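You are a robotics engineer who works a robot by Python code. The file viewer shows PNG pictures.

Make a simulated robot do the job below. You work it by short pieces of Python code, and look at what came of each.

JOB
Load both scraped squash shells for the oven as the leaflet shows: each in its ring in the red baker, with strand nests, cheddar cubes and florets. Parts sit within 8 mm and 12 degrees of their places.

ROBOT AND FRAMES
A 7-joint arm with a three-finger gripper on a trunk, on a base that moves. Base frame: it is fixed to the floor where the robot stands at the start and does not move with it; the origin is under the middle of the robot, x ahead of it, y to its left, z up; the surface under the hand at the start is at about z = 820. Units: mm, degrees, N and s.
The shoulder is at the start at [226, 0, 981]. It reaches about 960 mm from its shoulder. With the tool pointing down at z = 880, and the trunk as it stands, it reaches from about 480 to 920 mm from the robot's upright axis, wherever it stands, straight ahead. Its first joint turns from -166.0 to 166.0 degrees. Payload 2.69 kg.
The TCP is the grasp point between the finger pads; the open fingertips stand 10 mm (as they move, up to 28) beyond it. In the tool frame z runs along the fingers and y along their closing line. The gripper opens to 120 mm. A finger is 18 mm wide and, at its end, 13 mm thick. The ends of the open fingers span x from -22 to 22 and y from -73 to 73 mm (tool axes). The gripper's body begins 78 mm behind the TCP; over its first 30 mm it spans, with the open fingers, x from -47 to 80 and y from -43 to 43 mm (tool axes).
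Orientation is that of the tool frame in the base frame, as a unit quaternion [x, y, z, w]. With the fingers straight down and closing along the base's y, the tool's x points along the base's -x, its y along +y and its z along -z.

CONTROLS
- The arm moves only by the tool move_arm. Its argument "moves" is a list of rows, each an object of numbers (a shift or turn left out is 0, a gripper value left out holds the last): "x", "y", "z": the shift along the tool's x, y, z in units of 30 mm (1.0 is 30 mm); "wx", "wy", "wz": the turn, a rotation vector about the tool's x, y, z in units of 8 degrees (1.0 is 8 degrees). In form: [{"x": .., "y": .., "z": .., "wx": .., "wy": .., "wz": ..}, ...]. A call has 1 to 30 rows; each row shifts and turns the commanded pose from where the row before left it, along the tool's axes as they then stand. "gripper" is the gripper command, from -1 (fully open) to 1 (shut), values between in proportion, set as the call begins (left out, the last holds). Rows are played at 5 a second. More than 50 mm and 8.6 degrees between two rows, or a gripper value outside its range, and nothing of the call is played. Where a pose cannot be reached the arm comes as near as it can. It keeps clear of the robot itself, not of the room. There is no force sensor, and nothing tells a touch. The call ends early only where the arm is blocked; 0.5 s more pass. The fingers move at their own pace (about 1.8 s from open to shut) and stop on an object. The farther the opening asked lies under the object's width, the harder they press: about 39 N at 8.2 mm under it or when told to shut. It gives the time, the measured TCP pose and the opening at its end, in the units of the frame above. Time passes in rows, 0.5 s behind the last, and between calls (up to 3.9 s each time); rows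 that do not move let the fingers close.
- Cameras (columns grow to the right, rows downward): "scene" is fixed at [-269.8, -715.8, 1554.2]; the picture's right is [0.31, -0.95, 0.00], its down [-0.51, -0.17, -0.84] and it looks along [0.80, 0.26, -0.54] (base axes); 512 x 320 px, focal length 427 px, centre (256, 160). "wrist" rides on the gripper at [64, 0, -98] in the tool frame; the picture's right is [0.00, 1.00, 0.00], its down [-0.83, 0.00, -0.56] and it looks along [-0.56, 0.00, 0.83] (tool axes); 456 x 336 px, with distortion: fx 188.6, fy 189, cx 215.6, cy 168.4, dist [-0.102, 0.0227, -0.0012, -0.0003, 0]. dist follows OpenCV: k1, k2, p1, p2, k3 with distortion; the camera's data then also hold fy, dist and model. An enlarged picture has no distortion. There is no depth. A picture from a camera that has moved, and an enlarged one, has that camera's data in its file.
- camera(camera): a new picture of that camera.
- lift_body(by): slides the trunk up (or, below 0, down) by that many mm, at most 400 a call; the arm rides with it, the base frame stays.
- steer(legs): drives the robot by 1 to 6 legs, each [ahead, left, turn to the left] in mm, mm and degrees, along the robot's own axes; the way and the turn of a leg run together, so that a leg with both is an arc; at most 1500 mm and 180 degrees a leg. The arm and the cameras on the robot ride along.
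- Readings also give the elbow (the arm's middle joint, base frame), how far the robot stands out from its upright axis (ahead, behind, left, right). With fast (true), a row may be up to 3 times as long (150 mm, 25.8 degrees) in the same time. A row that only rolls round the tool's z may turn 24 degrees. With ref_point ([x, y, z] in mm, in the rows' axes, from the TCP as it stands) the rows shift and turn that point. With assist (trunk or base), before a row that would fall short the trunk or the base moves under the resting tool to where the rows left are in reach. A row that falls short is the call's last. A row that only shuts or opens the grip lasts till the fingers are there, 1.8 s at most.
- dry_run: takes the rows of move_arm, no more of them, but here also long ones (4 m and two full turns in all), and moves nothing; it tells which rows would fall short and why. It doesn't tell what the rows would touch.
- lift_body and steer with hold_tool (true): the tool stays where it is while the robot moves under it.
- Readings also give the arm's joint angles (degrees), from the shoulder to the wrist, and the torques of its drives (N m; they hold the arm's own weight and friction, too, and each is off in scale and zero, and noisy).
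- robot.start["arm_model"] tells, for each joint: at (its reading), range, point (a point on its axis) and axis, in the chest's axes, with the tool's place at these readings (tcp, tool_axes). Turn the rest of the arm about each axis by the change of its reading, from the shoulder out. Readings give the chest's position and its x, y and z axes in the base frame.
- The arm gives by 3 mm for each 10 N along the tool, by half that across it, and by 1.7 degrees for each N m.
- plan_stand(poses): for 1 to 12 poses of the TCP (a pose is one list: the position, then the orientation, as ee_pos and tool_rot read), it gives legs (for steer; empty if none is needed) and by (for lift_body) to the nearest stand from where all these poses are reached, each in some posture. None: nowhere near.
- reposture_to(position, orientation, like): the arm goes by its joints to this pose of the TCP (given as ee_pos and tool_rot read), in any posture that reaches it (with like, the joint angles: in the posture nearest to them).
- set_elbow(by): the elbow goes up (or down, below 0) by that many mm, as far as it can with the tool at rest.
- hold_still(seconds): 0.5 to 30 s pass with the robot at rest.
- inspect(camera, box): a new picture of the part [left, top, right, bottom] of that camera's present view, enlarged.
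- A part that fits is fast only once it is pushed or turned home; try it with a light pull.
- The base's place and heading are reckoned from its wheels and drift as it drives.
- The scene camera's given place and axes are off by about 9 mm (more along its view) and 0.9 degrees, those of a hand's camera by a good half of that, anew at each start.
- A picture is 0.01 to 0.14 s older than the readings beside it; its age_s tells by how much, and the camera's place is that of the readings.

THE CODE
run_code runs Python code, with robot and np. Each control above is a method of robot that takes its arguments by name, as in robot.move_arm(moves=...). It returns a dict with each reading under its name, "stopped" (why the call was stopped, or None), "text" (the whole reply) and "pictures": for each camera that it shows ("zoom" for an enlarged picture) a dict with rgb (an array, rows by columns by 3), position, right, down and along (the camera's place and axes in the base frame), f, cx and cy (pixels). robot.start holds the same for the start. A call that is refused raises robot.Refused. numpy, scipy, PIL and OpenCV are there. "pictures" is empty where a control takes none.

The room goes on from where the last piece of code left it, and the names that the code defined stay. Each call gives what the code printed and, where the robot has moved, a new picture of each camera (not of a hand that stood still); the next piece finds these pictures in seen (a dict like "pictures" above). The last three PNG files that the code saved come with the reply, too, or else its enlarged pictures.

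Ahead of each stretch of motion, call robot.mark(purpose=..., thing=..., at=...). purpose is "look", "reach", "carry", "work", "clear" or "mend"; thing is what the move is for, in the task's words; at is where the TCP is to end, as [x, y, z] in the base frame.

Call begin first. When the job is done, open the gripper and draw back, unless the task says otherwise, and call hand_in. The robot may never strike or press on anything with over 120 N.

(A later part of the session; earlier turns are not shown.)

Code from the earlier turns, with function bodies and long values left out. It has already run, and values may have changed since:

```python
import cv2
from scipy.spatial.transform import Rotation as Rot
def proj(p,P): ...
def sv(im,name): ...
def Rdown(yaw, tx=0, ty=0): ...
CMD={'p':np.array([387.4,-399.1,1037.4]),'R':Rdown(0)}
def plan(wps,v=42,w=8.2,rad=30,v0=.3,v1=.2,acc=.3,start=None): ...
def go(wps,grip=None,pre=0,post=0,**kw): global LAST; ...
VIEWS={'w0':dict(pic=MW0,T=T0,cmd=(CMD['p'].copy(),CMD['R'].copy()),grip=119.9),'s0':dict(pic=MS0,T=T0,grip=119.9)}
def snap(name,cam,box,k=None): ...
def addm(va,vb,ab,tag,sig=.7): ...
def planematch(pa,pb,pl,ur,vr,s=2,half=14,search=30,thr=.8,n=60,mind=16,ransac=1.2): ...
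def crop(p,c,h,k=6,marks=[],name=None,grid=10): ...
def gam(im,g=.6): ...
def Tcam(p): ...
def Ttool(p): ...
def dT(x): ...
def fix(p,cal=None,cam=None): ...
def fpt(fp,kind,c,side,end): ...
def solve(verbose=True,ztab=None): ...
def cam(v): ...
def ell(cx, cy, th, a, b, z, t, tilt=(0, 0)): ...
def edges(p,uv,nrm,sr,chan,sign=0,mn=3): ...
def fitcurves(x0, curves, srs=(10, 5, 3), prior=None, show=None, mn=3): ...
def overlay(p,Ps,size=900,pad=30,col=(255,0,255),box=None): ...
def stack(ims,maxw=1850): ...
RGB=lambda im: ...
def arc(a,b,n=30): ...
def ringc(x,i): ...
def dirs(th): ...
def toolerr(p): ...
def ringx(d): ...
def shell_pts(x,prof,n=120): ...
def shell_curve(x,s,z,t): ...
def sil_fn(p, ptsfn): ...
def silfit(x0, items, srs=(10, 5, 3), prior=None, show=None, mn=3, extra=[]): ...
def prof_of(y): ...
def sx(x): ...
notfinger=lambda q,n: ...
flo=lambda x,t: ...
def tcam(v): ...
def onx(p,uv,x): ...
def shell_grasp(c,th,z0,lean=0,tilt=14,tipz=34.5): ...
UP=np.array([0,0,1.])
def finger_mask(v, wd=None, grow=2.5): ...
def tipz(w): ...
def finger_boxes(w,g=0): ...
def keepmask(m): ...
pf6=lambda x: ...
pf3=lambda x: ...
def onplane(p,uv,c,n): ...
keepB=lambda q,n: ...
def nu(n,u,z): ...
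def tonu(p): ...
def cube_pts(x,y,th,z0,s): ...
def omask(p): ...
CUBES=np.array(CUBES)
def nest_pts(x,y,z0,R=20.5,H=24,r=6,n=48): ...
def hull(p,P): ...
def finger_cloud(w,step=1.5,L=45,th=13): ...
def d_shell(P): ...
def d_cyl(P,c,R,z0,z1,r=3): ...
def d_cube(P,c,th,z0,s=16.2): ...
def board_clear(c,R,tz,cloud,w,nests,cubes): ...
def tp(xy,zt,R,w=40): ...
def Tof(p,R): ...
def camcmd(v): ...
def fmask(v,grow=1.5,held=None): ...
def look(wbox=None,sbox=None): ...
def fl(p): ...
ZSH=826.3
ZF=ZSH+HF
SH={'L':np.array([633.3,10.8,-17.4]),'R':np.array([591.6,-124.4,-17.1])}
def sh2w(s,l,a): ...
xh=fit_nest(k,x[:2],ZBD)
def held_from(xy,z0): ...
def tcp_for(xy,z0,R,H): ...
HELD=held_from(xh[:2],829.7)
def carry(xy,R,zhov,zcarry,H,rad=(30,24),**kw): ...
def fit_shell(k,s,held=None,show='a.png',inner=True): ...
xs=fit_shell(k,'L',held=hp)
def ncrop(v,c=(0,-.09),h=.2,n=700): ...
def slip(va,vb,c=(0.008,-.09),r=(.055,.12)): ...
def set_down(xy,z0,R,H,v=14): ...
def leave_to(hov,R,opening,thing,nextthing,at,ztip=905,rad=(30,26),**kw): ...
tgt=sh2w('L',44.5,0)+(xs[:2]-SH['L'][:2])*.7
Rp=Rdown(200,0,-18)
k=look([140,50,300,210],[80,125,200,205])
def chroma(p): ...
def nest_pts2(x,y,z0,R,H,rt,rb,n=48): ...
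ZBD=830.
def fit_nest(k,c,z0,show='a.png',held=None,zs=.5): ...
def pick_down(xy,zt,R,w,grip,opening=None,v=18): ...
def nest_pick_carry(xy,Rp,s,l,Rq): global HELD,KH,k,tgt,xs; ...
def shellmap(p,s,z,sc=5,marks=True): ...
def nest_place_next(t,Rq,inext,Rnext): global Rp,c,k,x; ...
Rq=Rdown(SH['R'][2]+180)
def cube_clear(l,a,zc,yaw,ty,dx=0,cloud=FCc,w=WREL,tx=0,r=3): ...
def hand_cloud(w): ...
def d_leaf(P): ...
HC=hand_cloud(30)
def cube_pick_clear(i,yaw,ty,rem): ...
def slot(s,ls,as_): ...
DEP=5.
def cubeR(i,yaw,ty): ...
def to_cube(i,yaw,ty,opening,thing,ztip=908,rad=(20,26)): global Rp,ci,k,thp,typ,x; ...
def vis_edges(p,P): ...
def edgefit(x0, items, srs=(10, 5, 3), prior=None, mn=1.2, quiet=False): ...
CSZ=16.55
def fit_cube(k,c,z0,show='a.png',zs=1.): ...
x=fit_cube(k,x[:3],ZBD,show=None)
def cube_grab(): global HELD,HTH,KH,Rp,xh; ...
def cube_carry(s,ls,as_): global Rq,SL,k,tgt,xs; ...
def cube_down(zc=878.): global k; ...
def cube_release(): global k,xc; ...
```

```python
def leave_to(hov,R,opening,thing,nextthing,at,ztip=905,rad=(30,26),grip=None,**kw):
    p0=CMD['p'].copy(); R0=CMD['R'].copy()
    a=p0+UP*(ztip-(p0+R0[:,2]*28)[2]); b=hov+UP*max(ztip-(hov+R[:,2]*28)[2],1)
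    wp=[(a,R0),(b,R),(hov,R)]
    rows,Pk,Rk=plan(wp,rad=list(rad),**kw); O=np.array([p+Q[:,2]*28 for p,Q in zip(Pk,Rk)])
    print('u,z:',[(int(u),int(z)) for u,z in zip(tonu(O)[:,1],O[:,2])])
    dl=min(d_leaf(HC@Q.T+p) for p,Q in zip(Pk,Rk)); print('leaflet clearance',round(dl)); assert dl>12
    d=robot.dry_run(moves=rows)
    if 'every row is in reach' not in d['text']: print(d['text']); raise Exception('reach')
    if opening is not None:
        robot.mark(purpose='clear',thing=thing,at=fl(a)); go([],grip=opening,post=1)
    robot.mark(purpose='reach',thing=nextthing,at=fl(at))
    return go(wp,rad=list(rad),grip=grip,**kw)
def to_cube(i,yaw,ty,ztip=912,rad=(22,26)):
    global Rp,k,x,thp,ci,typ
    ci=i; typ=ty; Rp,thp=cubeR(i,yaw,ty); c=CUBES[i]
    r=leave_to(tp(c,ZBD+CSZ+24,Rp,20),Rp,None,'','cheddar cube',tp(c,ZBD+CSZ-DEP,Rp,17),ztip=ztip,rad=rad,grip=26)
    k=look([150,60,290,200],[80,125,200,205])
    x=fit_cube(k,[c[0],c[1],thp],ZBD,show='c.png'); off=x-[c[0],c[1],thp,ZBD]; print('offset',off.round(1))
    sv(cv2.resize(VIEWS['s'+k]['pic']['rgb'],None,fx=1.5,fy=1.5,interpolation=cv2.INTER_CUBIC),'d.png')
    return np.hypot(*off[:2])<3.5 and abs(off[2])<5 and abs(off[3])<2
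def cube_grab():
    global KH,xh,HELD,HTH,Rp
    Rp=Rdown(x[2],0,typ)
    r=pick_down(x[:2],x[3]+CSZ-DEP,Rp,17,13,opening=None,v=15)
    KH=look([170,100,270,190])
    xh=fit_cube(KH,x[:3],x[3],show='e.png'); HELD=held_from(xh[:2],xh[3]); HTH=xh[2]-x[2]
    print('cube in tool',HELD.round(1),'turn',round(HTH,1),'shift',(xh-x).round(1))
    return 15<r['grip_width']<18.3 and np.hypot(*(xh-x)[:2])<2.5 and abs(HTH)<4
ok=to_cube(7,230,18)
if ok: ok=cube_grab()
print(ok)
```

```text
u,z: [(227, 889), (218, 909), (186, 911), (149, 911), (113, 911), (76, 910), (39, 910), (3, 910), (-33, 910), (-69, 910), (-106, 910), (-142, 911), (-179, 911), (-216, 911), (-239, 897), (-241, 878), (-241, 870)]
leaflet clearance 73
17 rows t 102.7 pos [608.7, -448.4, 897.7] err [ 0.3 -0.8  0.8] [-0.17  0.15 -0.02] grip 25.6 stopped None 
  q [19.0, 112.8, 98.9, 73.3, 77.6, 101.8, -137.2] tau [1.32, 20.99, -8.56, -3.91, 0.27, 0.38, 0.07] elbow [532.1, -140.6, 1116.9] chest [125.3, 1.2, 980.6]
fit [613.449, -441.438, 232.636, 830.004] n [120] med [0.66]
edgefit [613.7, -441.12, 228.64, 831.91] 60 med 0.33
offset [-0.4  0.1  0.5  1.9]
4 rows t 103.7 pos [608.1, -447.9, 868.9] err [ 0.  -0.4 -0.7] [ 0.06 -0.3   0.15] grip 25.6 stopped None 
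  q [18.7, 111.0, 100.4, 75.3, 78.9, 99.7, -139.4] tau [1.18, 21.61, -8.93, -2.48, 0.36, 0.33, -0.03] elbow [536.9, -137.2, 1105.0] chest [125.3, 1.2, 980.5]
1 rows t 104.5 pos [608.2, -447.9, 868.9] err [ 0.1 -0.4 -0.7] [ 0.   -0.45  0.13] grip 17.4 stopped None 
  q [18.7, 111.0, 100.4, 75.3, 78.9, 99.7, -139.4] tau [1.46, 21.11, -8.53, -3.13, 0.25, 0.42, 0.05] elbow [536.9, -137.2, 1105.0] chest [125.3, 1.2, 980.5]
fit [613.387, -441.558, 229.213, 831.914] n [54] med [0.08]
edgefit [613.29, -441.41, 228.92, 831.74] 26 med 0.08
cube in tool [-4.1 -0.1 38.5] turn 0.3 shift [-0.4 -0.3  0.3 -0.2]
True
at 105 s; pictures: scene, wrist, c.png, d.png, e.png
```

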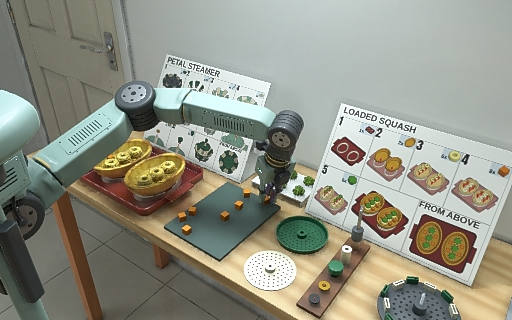

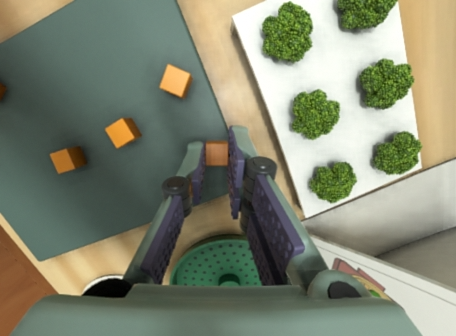

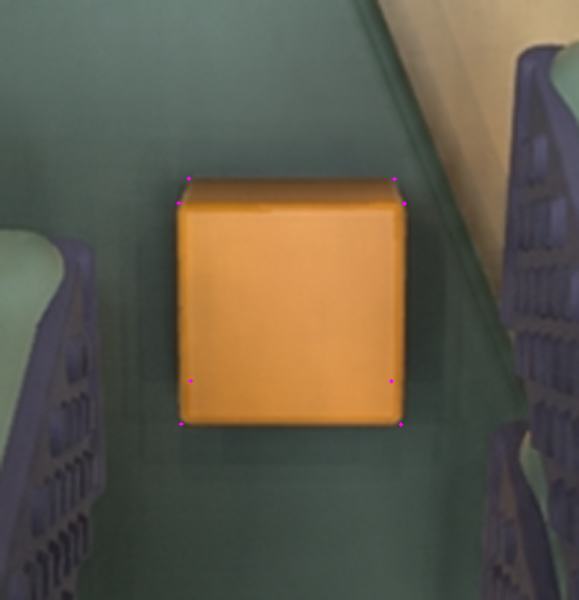

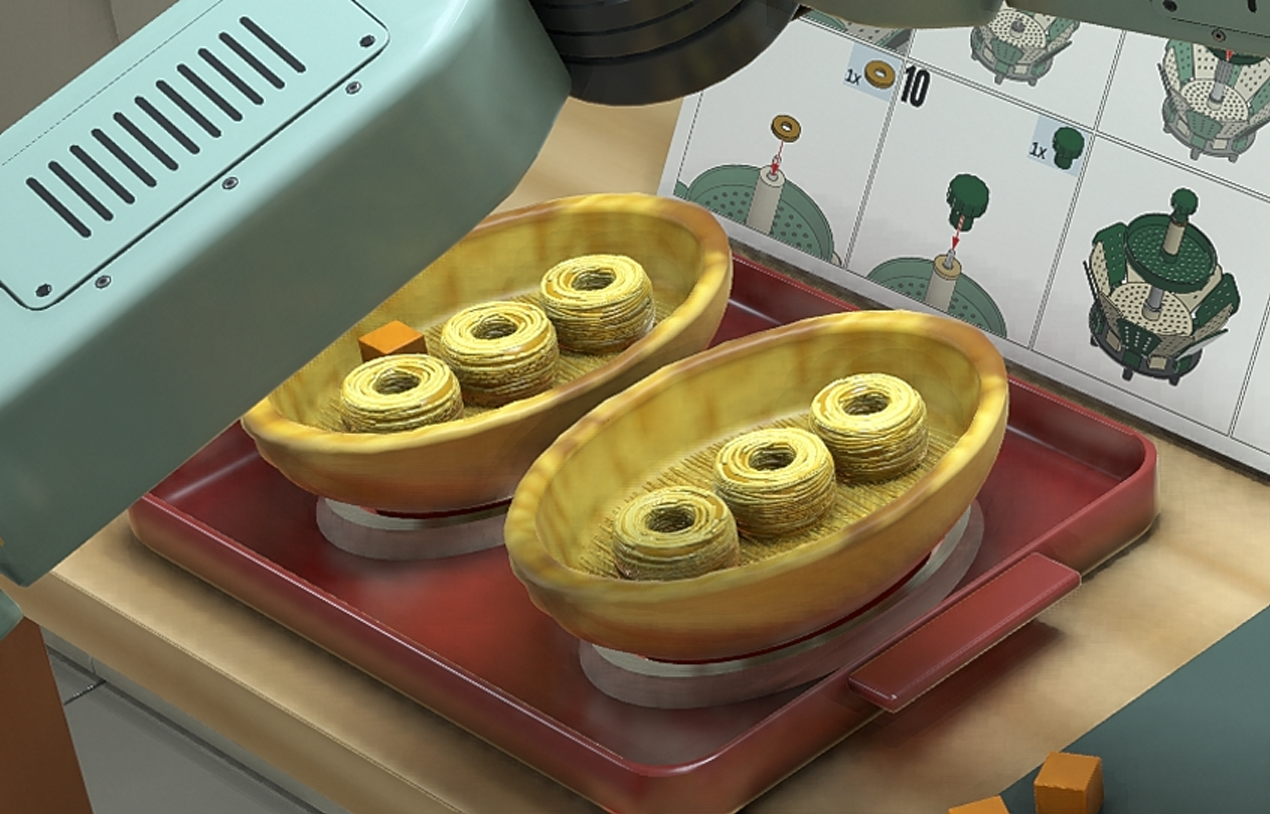

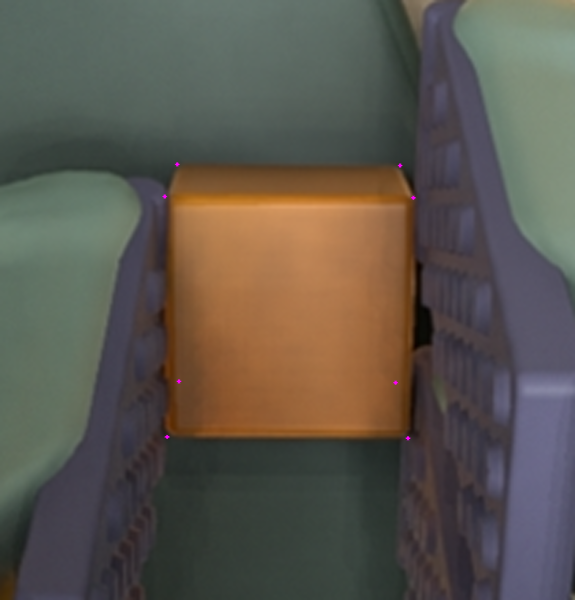

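```python
snap('wfl','wrist',[200,0,456,260]); sv(VIEWS['wfl']['pic']['rgb'],'c.png')
cube_carry('L',-1,-1)
```

```text
u,z: [(-241, 855), (-240, 879), (-221, 907), (-184, 912), (-146, 912), (-108, 912), (-70, 912), (-32, 912), (5, 912), (42, 912), (80, 912), (118, 912), (148, 912), (165, 904), (166, 897)]
15 rows t 107.9 pos [601.6, -16.9, 920.8] err [ 1.6  2.4 -2.4] [-0.03  0.17 -0.13] grip 17.4 stopped None 
  q [-55.0, 114.1, 74.0, 124.0, 71.8, 103.5, -143.4] tau [0.82, 12.56, -8.17, -3.81, 0.3, 0.4, 0.04] elbow [439.4, 246.9, 1135.2] chest [125.6, 0.2, 978.6]
fit [632.596, 11.65, 827.973, -17.007] n [96] med [1.42]
shell offset [-0.7  0.9]
at 108 s; pictures: scene, wrist, c.png, a.png, b.png
```

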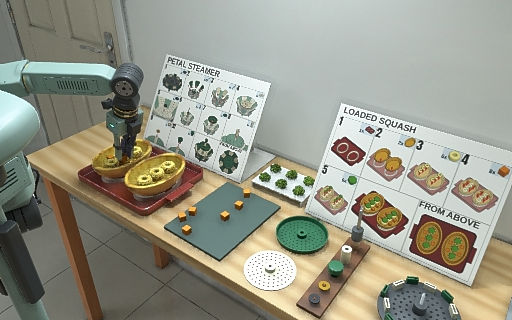

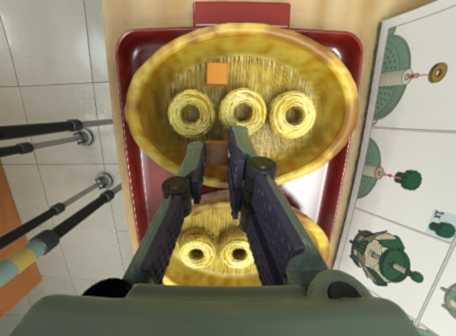

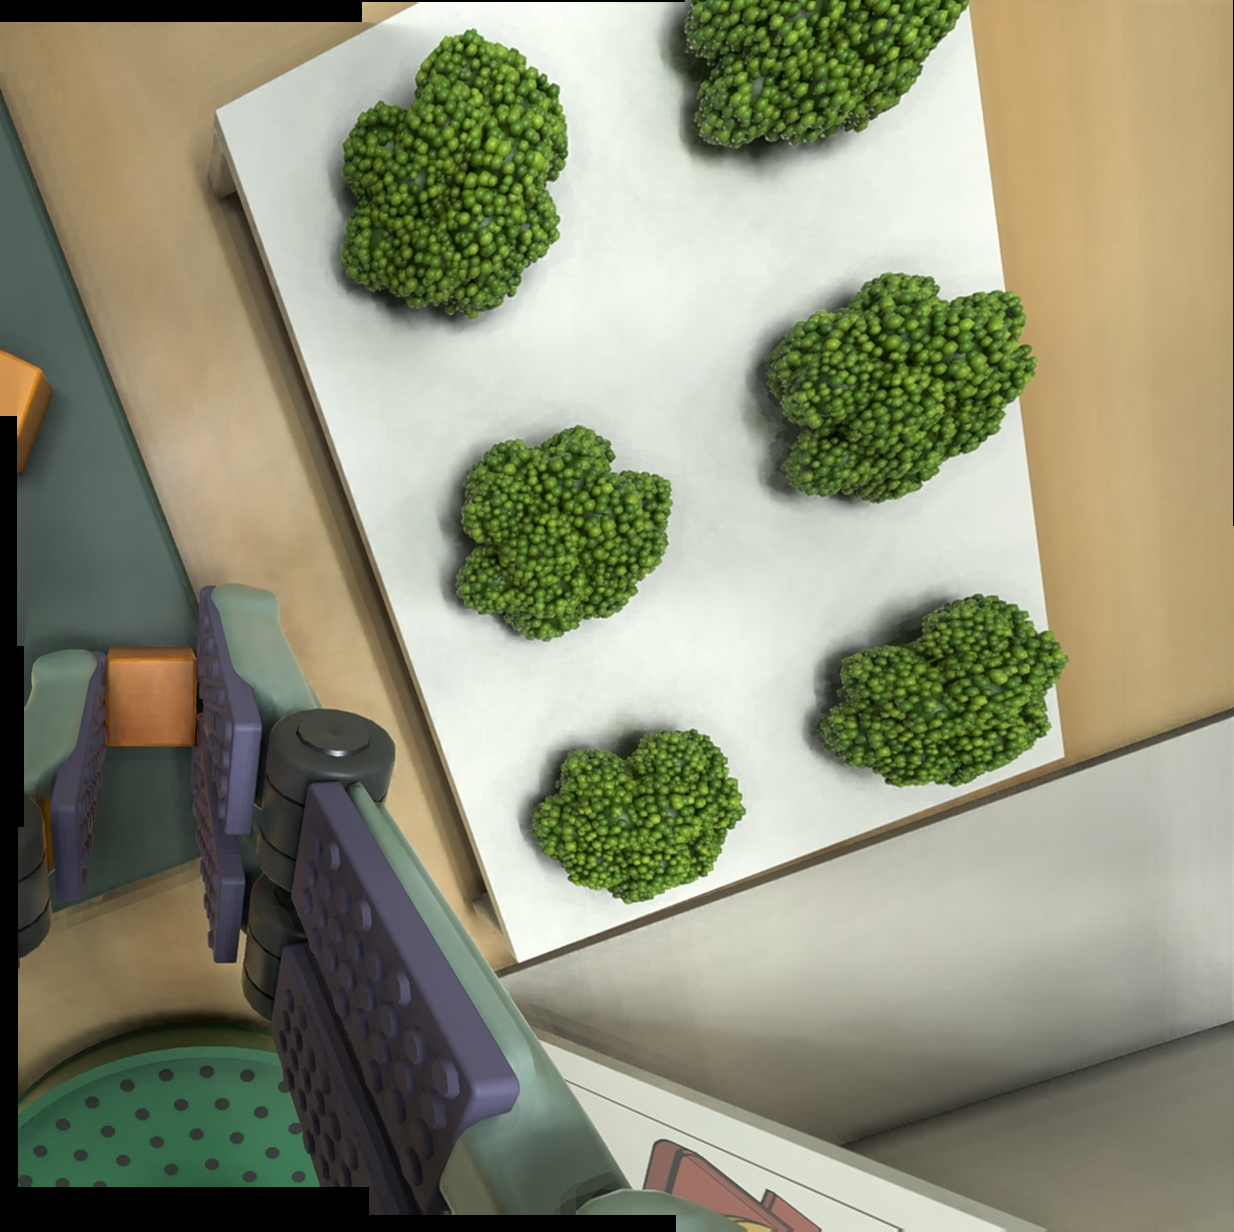

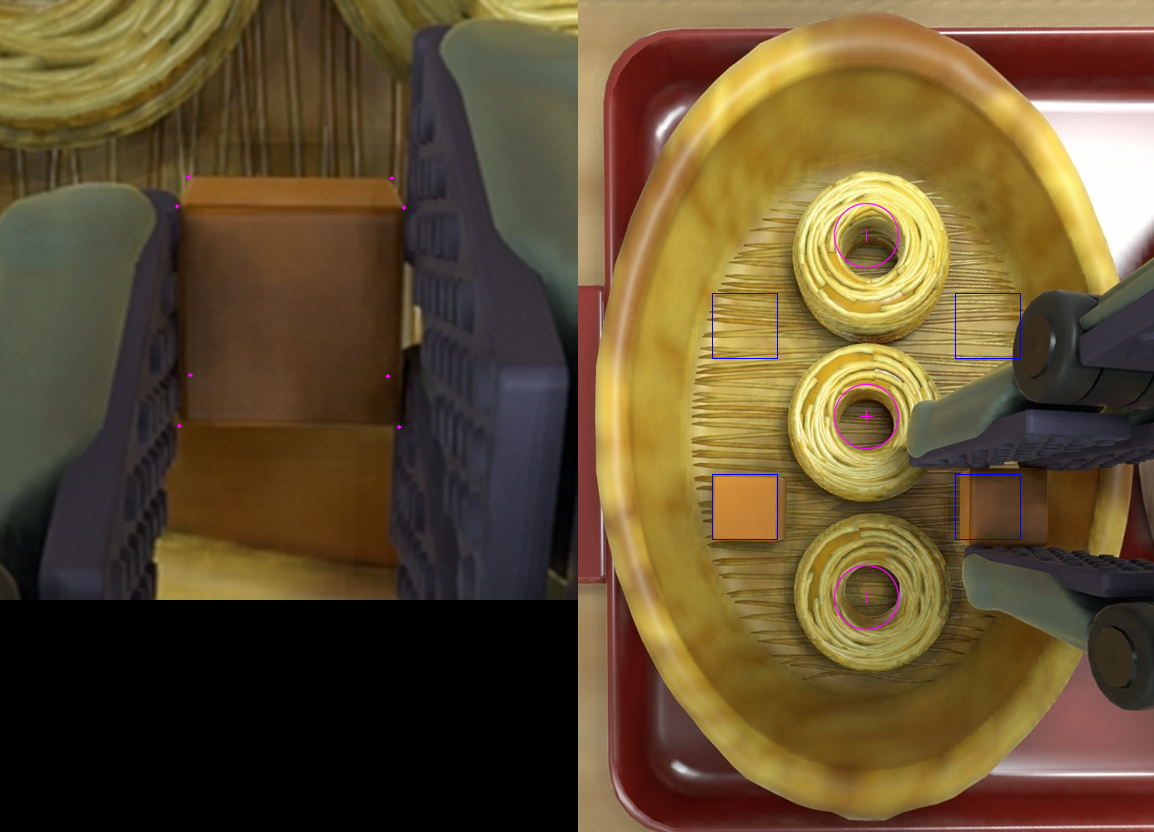

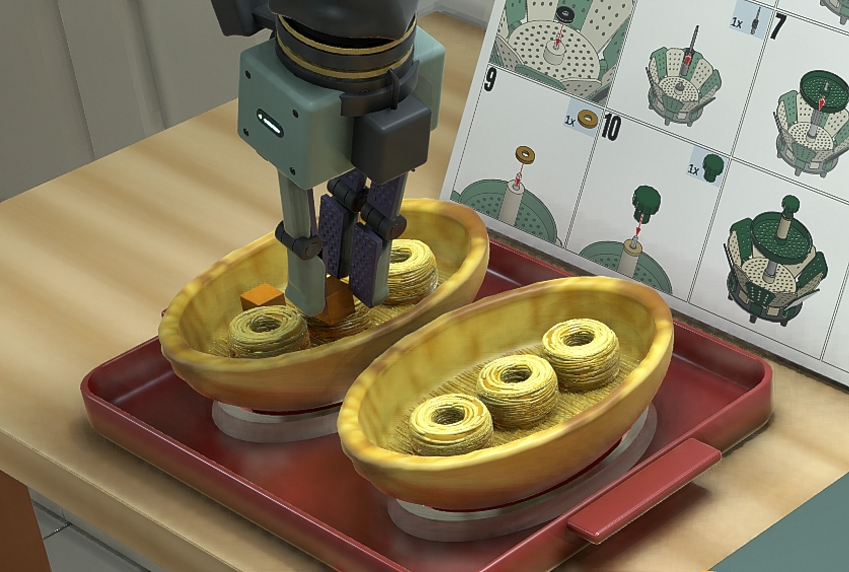

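```python
def cube_put(zc=876.8):
    global k,xc
    t=tgt+(xs[:2]-SH[SL[0]][:2])*.7
    r=set_down(t,zc+np.clip(xs[2]-ZSH,-1,2.5)*.7,Rq,np.array([0,0,tipz(17)]),v=11)
    robot.mark(purpose='clear',thing='cheddar cube',at=fl(CMD['p']+UP*30))
    r=go([],grip=21,post=1)
    k=look([150,50,290,210],[90,125,190,195])
    sk=cam('s'+k); u=proj(sk,np.array([*tgt,870.])); pk=camcmd('w'+k)
    o=CMD['p']+CMD['R']@HELD; yawq=np.degrees(np.arctan2(-CMD['R'][0,1],CMD['R'][1,1]))+HTH
    P=cube_pts(o[0],o[1],yawq,ZF,CSZ)
    sv(stack([gam(crop(sk,u,80,4,grid=0,marks=proj(sk,P)),.8),gam(overlay(pk,[P],size=640,pad=90),.8)]),'f.png')
cube_put()
```

```text
4 rows t 108.9 pos [601.0, -19.0, 903.8] err [ 1.4 -0.3 -0.3] [-0.03  0.17 -0.13] grip 17.4 stopped None 
  q [-54.8, 113.3, 76.1, 125.4, 73.5, 101.9, -144.3] tau [1.73, 12.47, -8.26, -3.42, 0.29, 0.44, 0.08] elbow [446.2, 247.7, 1127.0] chest [125.5, 0.3, 978.6]
1 rows t 109.5 pos [600.9, -19.1, 903.8] err [ 1.3 -0.4 -0.3] [-0.06  0.01 -0.16] grip 20.6 stopped None 
  q [-54.8, 113.3, 76.1, 125.4, 73.5, 101.9, -144.3] tau [1.41, 12.99, -8.63, -3.69, 0.21, 0.49, 0.04] elbow [446.2, 247.7, 1127.0] chest [125.5, 0.3, 978.6]
at 110 s; pictures: scene, wrist, f.png
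```

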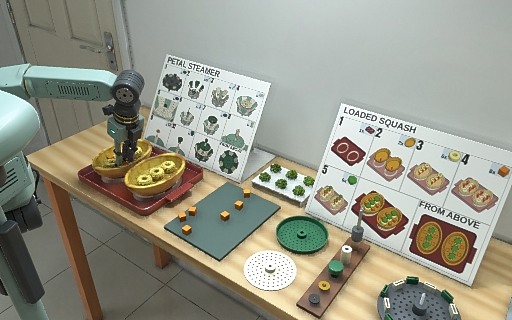

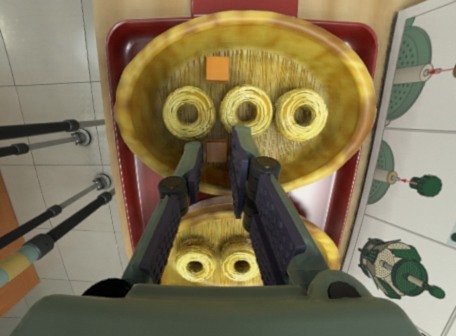

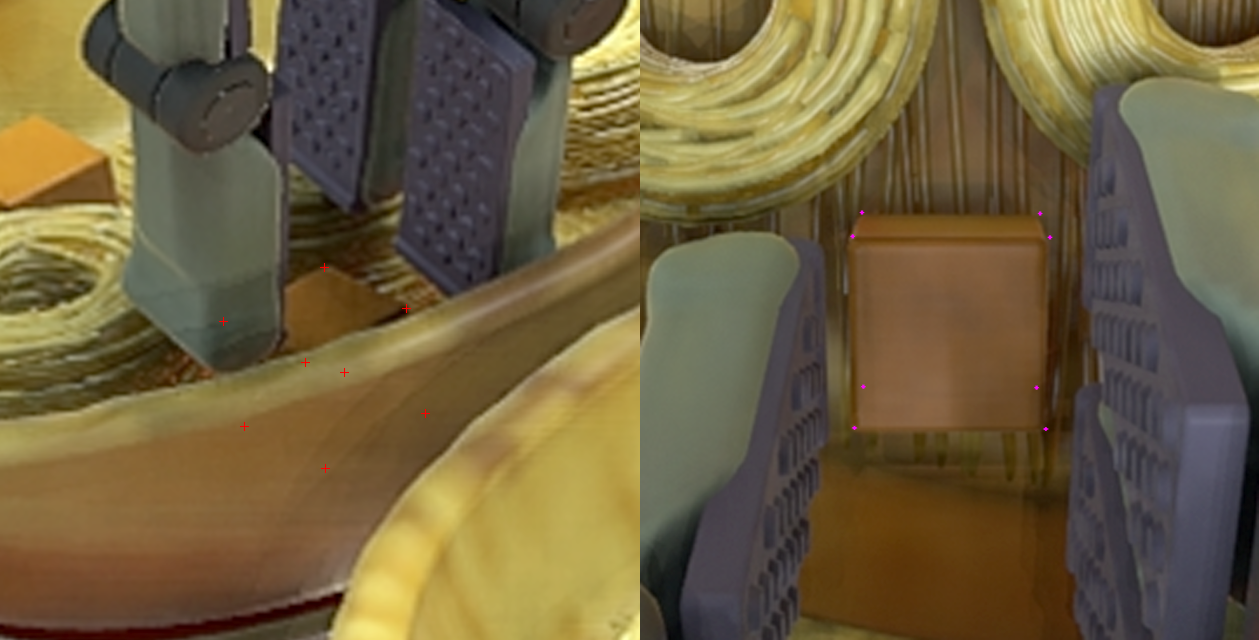

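```python
_fc=fit_cube
def fit_cube(k,c,z0,show='a.png',zs=.35): return _fc(k,c,z0,show,zs)
t_,R_=slot('R',-1,-1); print(robot.dry_run(moves=plan([(tp(t_,912,R_,17),R_),(tp(t_,877,R_,17),R_)])[0])['text'])
ok=to_cube(6,207,18)
if ok: ok=cube_grab()
print(ok)
if ok: cube_carry('R',-1,-1)
```

```text
every row is in reach
u,z: [(166, 889), (156, 910), (121, 912), (82, 912), (43, 912), (4, 912), (-34, 912), (-74, 912), (-113, 912), (-152, 912), (-179, 898), (-181, 878), (-181, 870)]
leaflet clearance 67
13 rows t 112.6 pos [619.5, -386.7, 895.8] err [ 1.4 -0.8 -1.1] [-0.11 -0.2   0.08] grip 25.7 stopped None 
  q [3.5, 112.6, 91.0, 92.6, 83.0, 97.1, -120.1] tau [0.78, 18.87, -9.66, -2.99, 0.36, 0.27, -0.02] elbow [558.8, -55.1, 1117.6] chest [127.0, 0.1, 981.0]
fit [624.51, -382.239, 209.837, 830.003] n [120] med [0.81]
edgefit [624.91, -382.04, 205.54, 832.07] 60 med 0.32
offset [-0.9  0.2  0.3  2.1]
False
at 113 s; pictures: scene, wrist, c.png, d.png
```

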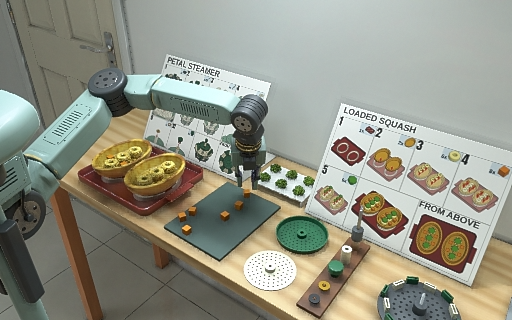

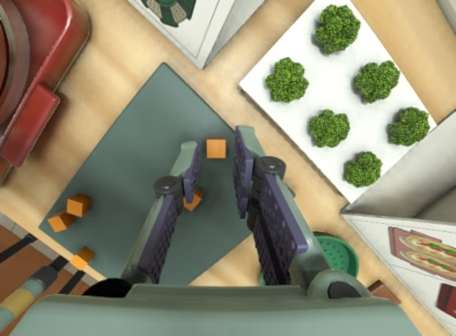

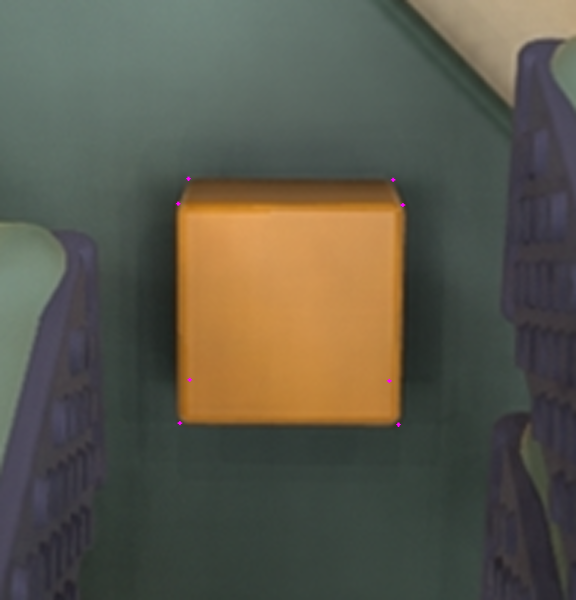

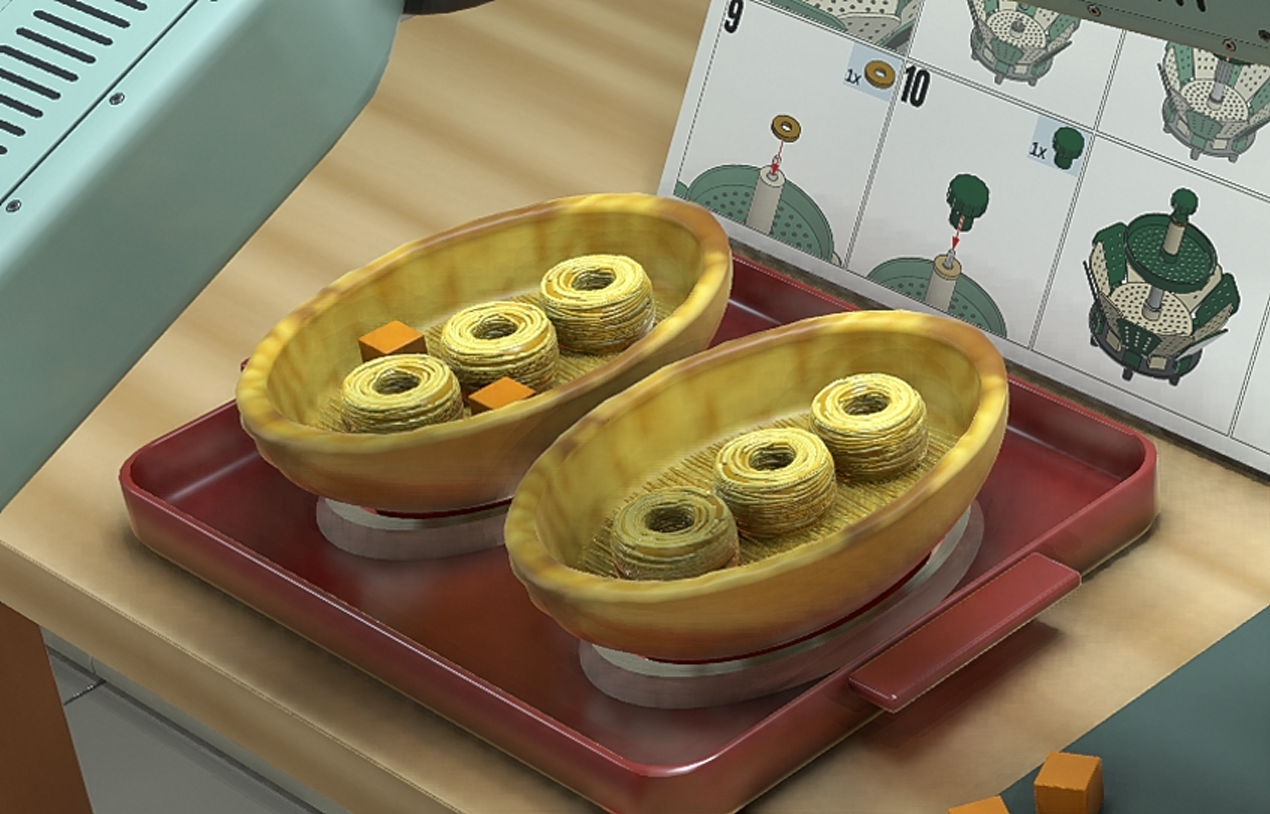

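```python
CSZ=16.7; ZBD=830.3
def fit_cube(k,c,z0,show='a.png',zs=.05): return _fc(k,c,z0,show,zs)
x=fit_cube(k,x[:3],ZBD,show=None)
snap('wfl2','wrist',[225,0,456,220])
ok=cube_grab(); print(ok)
if ok: cube_carry('R',-1,-1)
```

```text
fit [624.568, -382.207, 208.688, 830.301] n [120] med [0.79]
edgefit [624.65, -382.16, 205.55, 830.3] 60 med 0.28
4 rows t 113.7 pos [618.8, -385.5, 867.0] err [ 1.8  0.3 -1.2] [-0.11 -0.2  -0.19] grip 25.7 stopped None 
  q [3.4, 110.0, 92.4, 94.5, 85.5, 95.7, -121.9] tau [1.15, 19.05, -10.49, -2.36, 0.48, 0.43, -0.04] elbow [561.9, -54.5, 1103.9] chest [127.1, 0.1, 980.9]
1 rows t 114.9 pos [618.8, -385.4, 867.3] err [ 1.8  0.4 -0.9] [-0.11 -0.2  -0.19] grip 17.5 stopped None 
  q [3.4, 110.0, 92.4, 94.5, 85.5, 95.7, -121.9] tau [1.56, 18.38, -9.96, -2.64, 0.36, 0.33, 0.04] elbow [561.9, -54.5, 1103.9] chest [127.0, 0.1, 981.0]
fit [624.571, -382.203, 206.477, 830.3] n [54] med [0.05]
edgefit [624.59, -382.04, 205.93, 830.3] 26 med 0.18
cube in tool [-3.6 -0.1 38.6] turn 0.4 shift [-0.1  0.1  0.4  0. ]
True
u,z: [(-181, 854), (-180, 879), (-162, 908), (-126, 912), (-91, 912), (-55, 912), (-20, 912), (7, 912), (23, 905), (24, 897)]
10 rows t 117.3 pos [559.1, -155.7, 922.6] err [ 0.6 -1.  -0.6] [ 0.07 -0.24  0.04] grip 17.5 stopped None 
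  q [-32.1, 119.1, 78.2, 120.8, 64.8, 101.8, -162.8] tau [0.53, 11.96, -8.0, -4.75, 0.14, 0.5, 0.02] elbow [505.5, 136.3, 1160.1] chest [126.9, 0.1, 981.1]
fit [590.304, -123.842, 826.548, -17.062] n [97] med [1.36]
shell offset [-1.3  0.6]
at 117 s; pictures: scene, wrist, e.png, a.png, b.png
```

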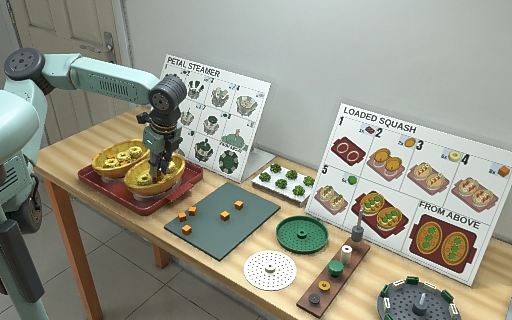

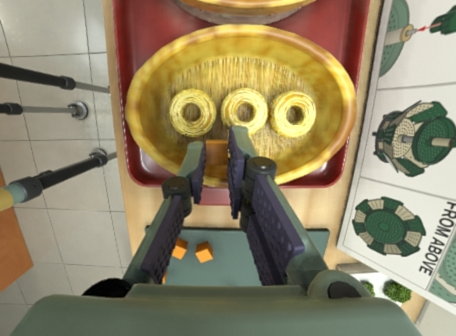

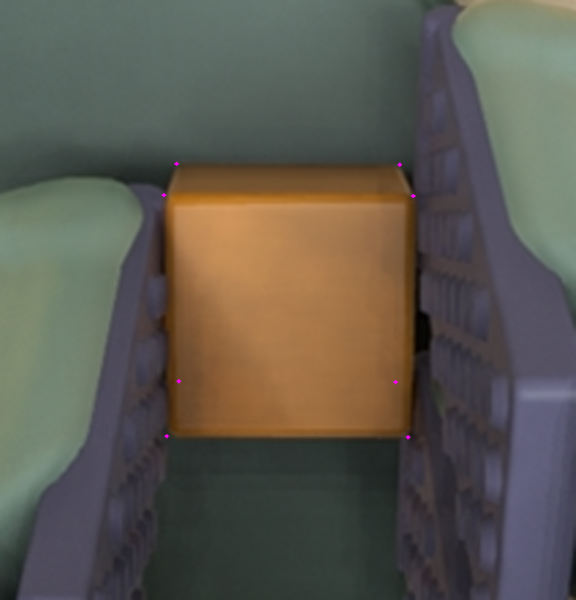

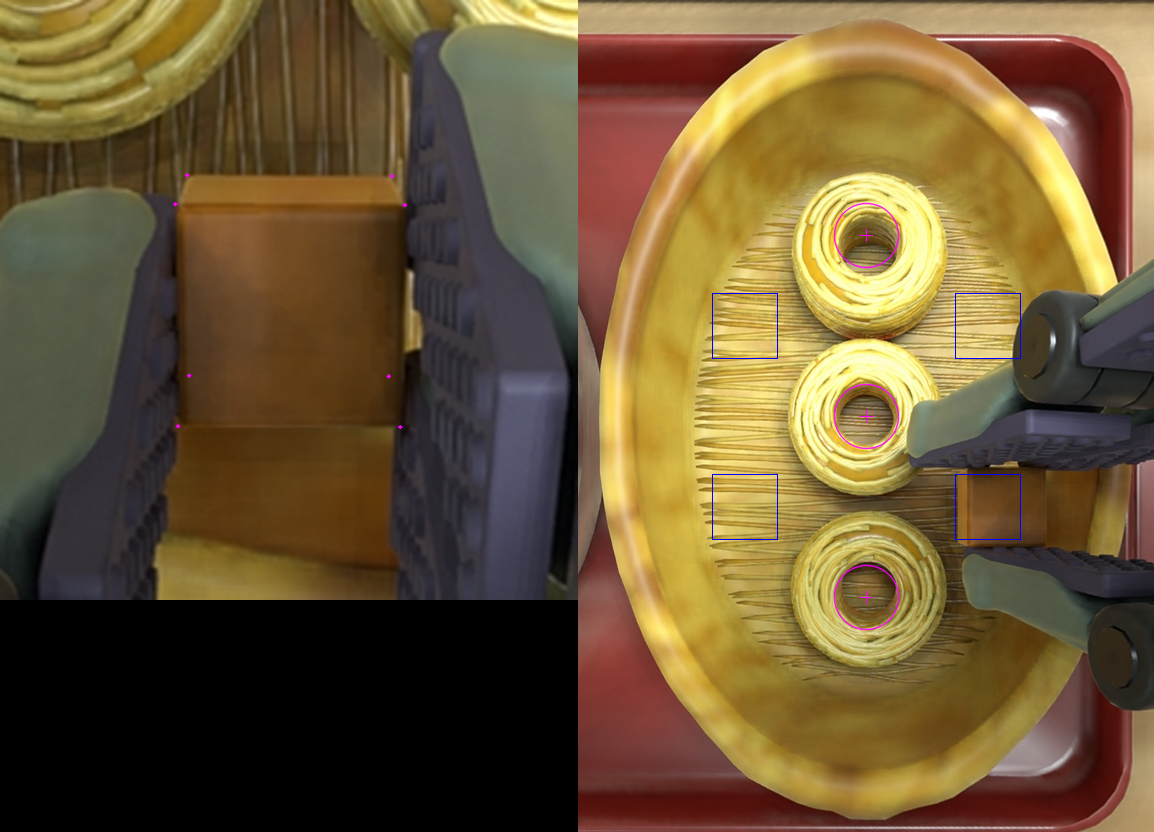

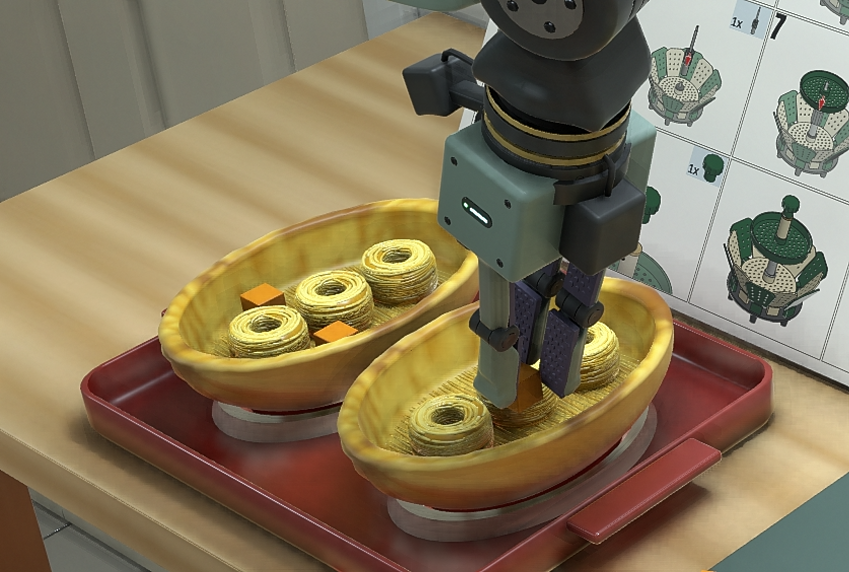

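```python
cube_put()
q=np.array(LAST['joint angles']); q[6]=-63
rem=[0,1,2,4,5]
for i,yaw,ty in ((2,188.7,-18),(2,188.7,18),(1,133.7,18),(1,133.7,-18),(1,223.7,-18),(4,245.6,-18),(0,247.8,-18)): print(i,yaw,ty,cube_pick_clear(i,yaw,ty,rem))
```

```text
4 rows t 118.4 pos [558.2, -154.1, 901.2] err [ 0.6  0.2 -1.9] [ 0.07 -0.24  0.04] grip 17.5 stopped None 
  q [-31.7, 118.1, 80.5, 122.4, 66.5, 99.9, -163.9] tau [1.76, 12.51, -8.12, -3.98, 0.12, 0.56, 0.03] elbow [511.8, 136.1, 1156.3] chest [127.1, 0.1, 981.1]
1 rows t 119.0 pos [558.1, -154.1, 901.4] err [ 0.5  0.2 -1.7] [ 0.04 -0.4   0.02] grip 20.3 stopped None 
  q [-31.7, 118.1, 80.4, 122.4, 66.5, 99.9, -163.9] tau [1.55, 12.96, -8.7, -3.91, 0.05, 0.52, 0.06] elbow [511.8, 136.1, 1156.3] chest [127.0, 0.1, 981.1]
2 188.7 -18 (np.float64(7.2), 114, -102, np.float64(0.0))
2 188.7 18 (np.float64(4.6), 157, -124, np.float64(0.0))
1 133.7 18 (np.float64(11.8), 199, -70, np.float64(0.0))
1 133.7 -18 (np.float64(9.2), 146, -56, np.float64(0.0))
1 223.7 -18 (np.float64(-4.7), 175, -141, np.float64(0.0))
4 245.6 -18 (np.float64(19.7), 126, -164, np.float64(0.0))
0 247.8 -18 (np.float64(10.9), 213, -171, np.float64(0.0))
at 119 s; pictures: scene, wrist, f.png
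```

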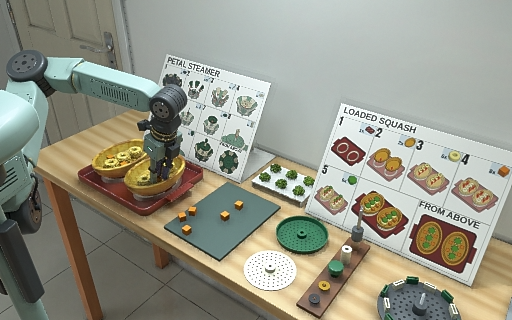

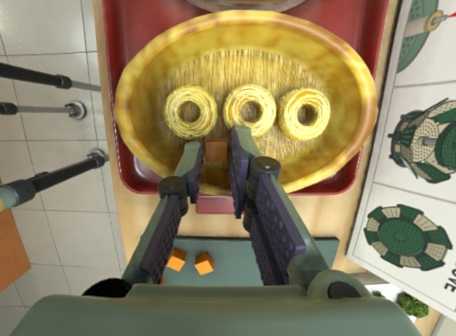

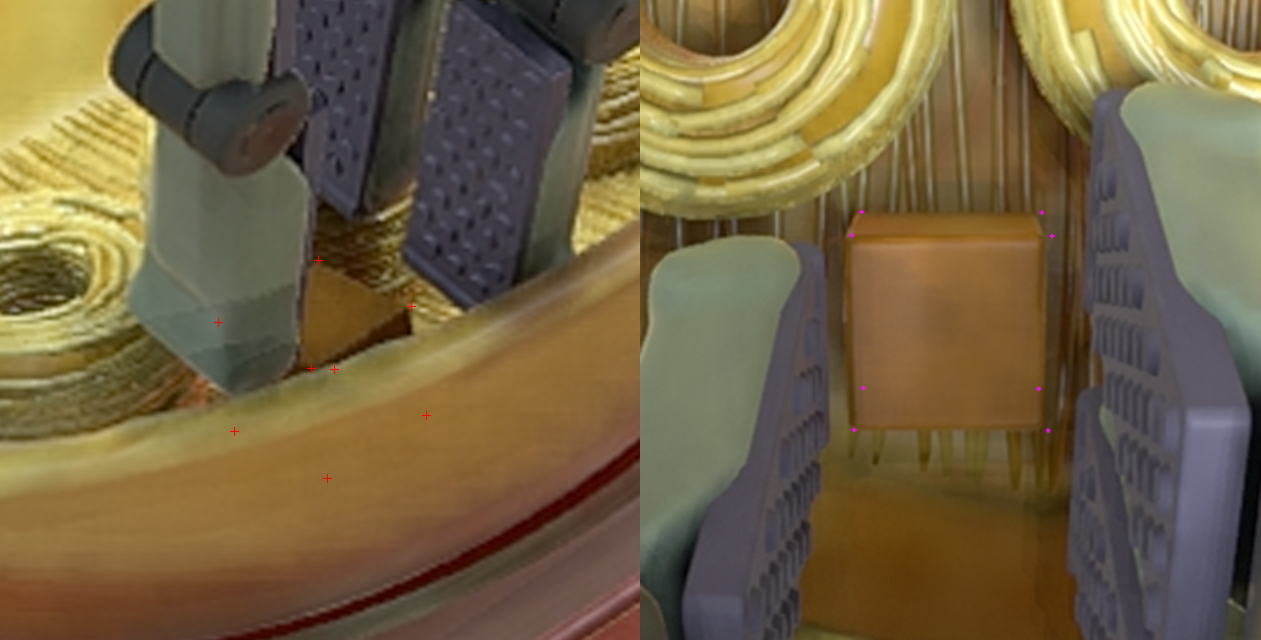

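```python
ok=to_cube(2,189,-18,ztip=914,rad=(20,26))
if ok: ok=cube_grab()
print(ok)
if ok: cube_carry('R',-1,1)
```

```text
u,z: [(24, 888), (19, 908), (5, 913), (-10, 913), (-25, 912), (-41, 912), (-56, 912), (-72, 912), (-87, 913), (-102, 911), (-114, 898), (-115, 878), (-115, 870)]
leaflet clearance 129
13 rows t 122.0 pos [515.2, -275.3, 895.6] err [ 0.5 -0.  -1.7] [-0.01 -0.    0.01] grip 25.5 stopped None 
  q [-19.8, 97.8, 74.2, 110.6, 59.2, 97.6, -104.9] tau [0.86, 15.09, -9.62, -1.62, -0.52, -0.18, 0.05] elbow [572.7, 87.0, 1041.2] chest [127.0, 0.1, 980.6]
fit [506.079, -277.351, 188.806, 830.31] n [120] med [0.54]
edgefit [506.12, -277.29, 188.21, 830.3] 70 med 0.35
offset [-0.1 -0.7 -0.5  0. ]
4 rows t 123.1 pos [514.8, -275.5, 868.2] err [0.3 0.6 0. ] [0.03 0.   0.03] grip 25.5 stopped None 
  q [-20.0, 95.9, 77.1, 111.8, 61.9, 95.6, -104.0] tau [0.64, 15.32, -10.38, -0.99, -0.53, -0.17, -0.01] elbow [573.4, 90.5, 1024.9] chest [127.0, 0.1, 980.6]
1 rows t 123.7 pos [514.8, -275.5, 868.3] err [0.3 0.6 0.1] [0.03 0.   0.03] grip 17.2 stopped None 
  q [-20.0, 95.9, 77.1, 111.8, 62.0, 95.6, -104.0] tau [1.37, 15.06, -10.12, -1.42, -0.63, -0.06, 0.01] elbow [573.4, 90.5, 1024.9] chest [127.0, 0.1, 980.6]
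fit [505.983, -277.126, 188.206, 830.257] n [53] med [1.08]
edgefit [506.11, -277.45, 189.69, 830.3] 34 med 0.91
cube in tool [ 3.6  0.2 38.6] turn 1.5 shift [-0.  -0.2  1.5 -0. ]
True
u,z: [(-116, 854), (-115, 878), (-98, 906), (-74, 911), (-49, 912), (-24, 912), (0, 912), (25, 912), (50, 912), (71, 911), (83, 904), (85, 897)]
12 rows t 126.6 pos [581.9, -80.6, 923.3] err [0.5 0.2 0.1] [ 0.08 -0.32 -0.23] grip 17.2 stopped None 
  q [-60.1, 99.0, 67.6, 121.5, 58.5, 90.3, -139.0] tau [1.51, 13.87, -9.04, -2.86, -0.39, -0.29, 0.12] elbow [431.0, 288.4, 1049.6] chest [126.5, 1.2, 980.0]
fit [591.446, -123.047, 827.219, -17.628] n [75] med [0.65]
shell offset [-0.2  1.4]
at 127 s; pictures: scene, wrist, e.png, a.png, b.png
```

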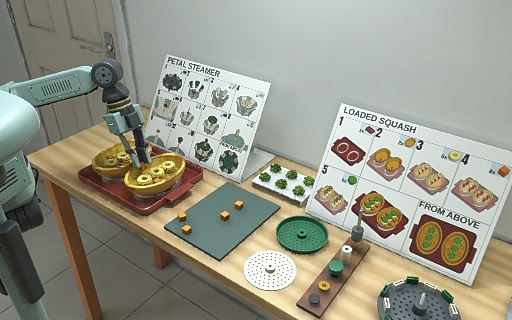

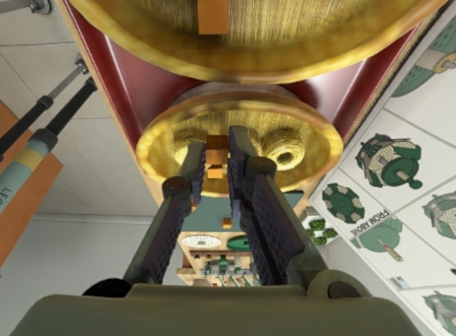

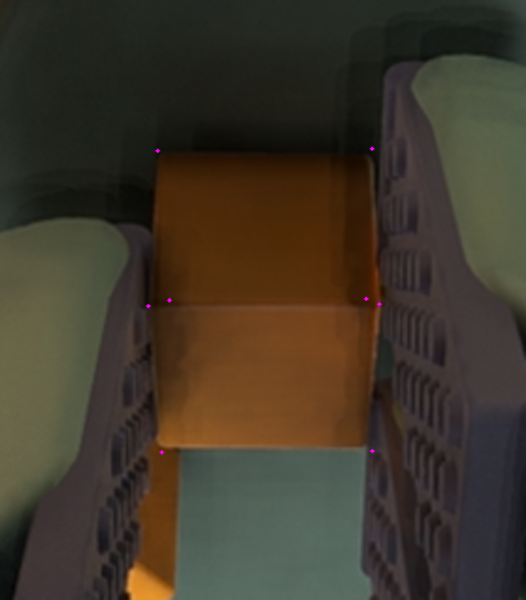

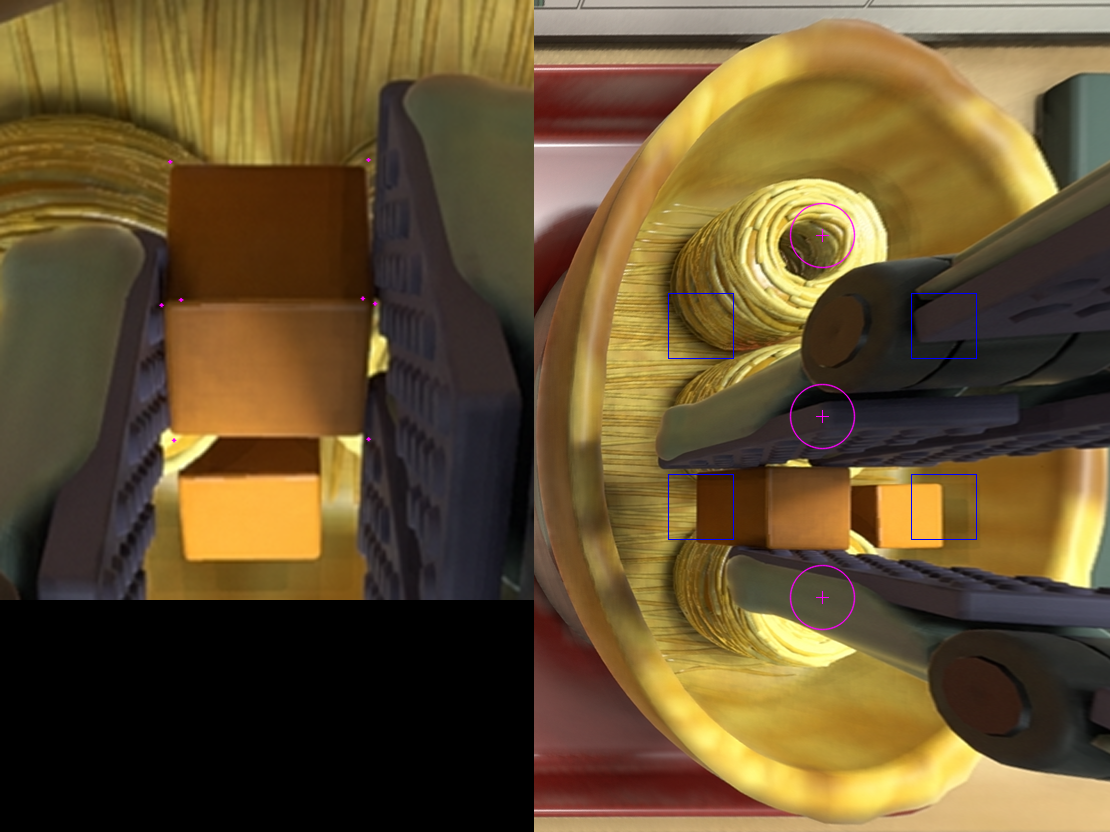

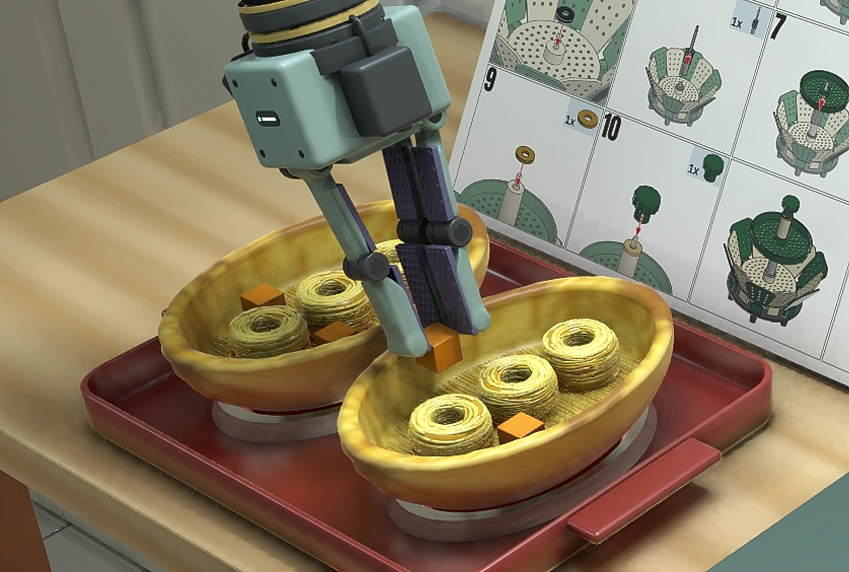

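```python
cube_put()
```

```text
4 rows t 127.7 pos [581.6, -79.9, 903.0] err [ 0.3 -0.1 -0.6] [ 0.08 -0.32 -0.23] grip 17.2 stopped None 
  q [-60.7, 97.7, 69.9, 123.1, 60.6, 88.8, -138.6] tau [1.68, 13.77, -8.82, -2.44, -0.41, -0.47, 0.09] elbow [426.6, 294.8, 1041.1] chest [126.7, 1.2, 979.9]
1 rows t 128.4 pos [581.6, -79.9, 903.2] err [ 0.3 -0.1 -0.4] [ 0.01 -0.21 -0.08] grip 20.9 stopped None 
  q [-60.7, 97.7, 70.0, 123.0, 60.4, 88.7, -138.8] tau [1.2, 13.86, -9.43, -2.32, -0.41, -0.37, 0.12] elbow [426.6, 294.8, 1041.1] chest [126.6, 1.2, 979.9]
at 128 s; pictures: scene, wrist, f.png
```

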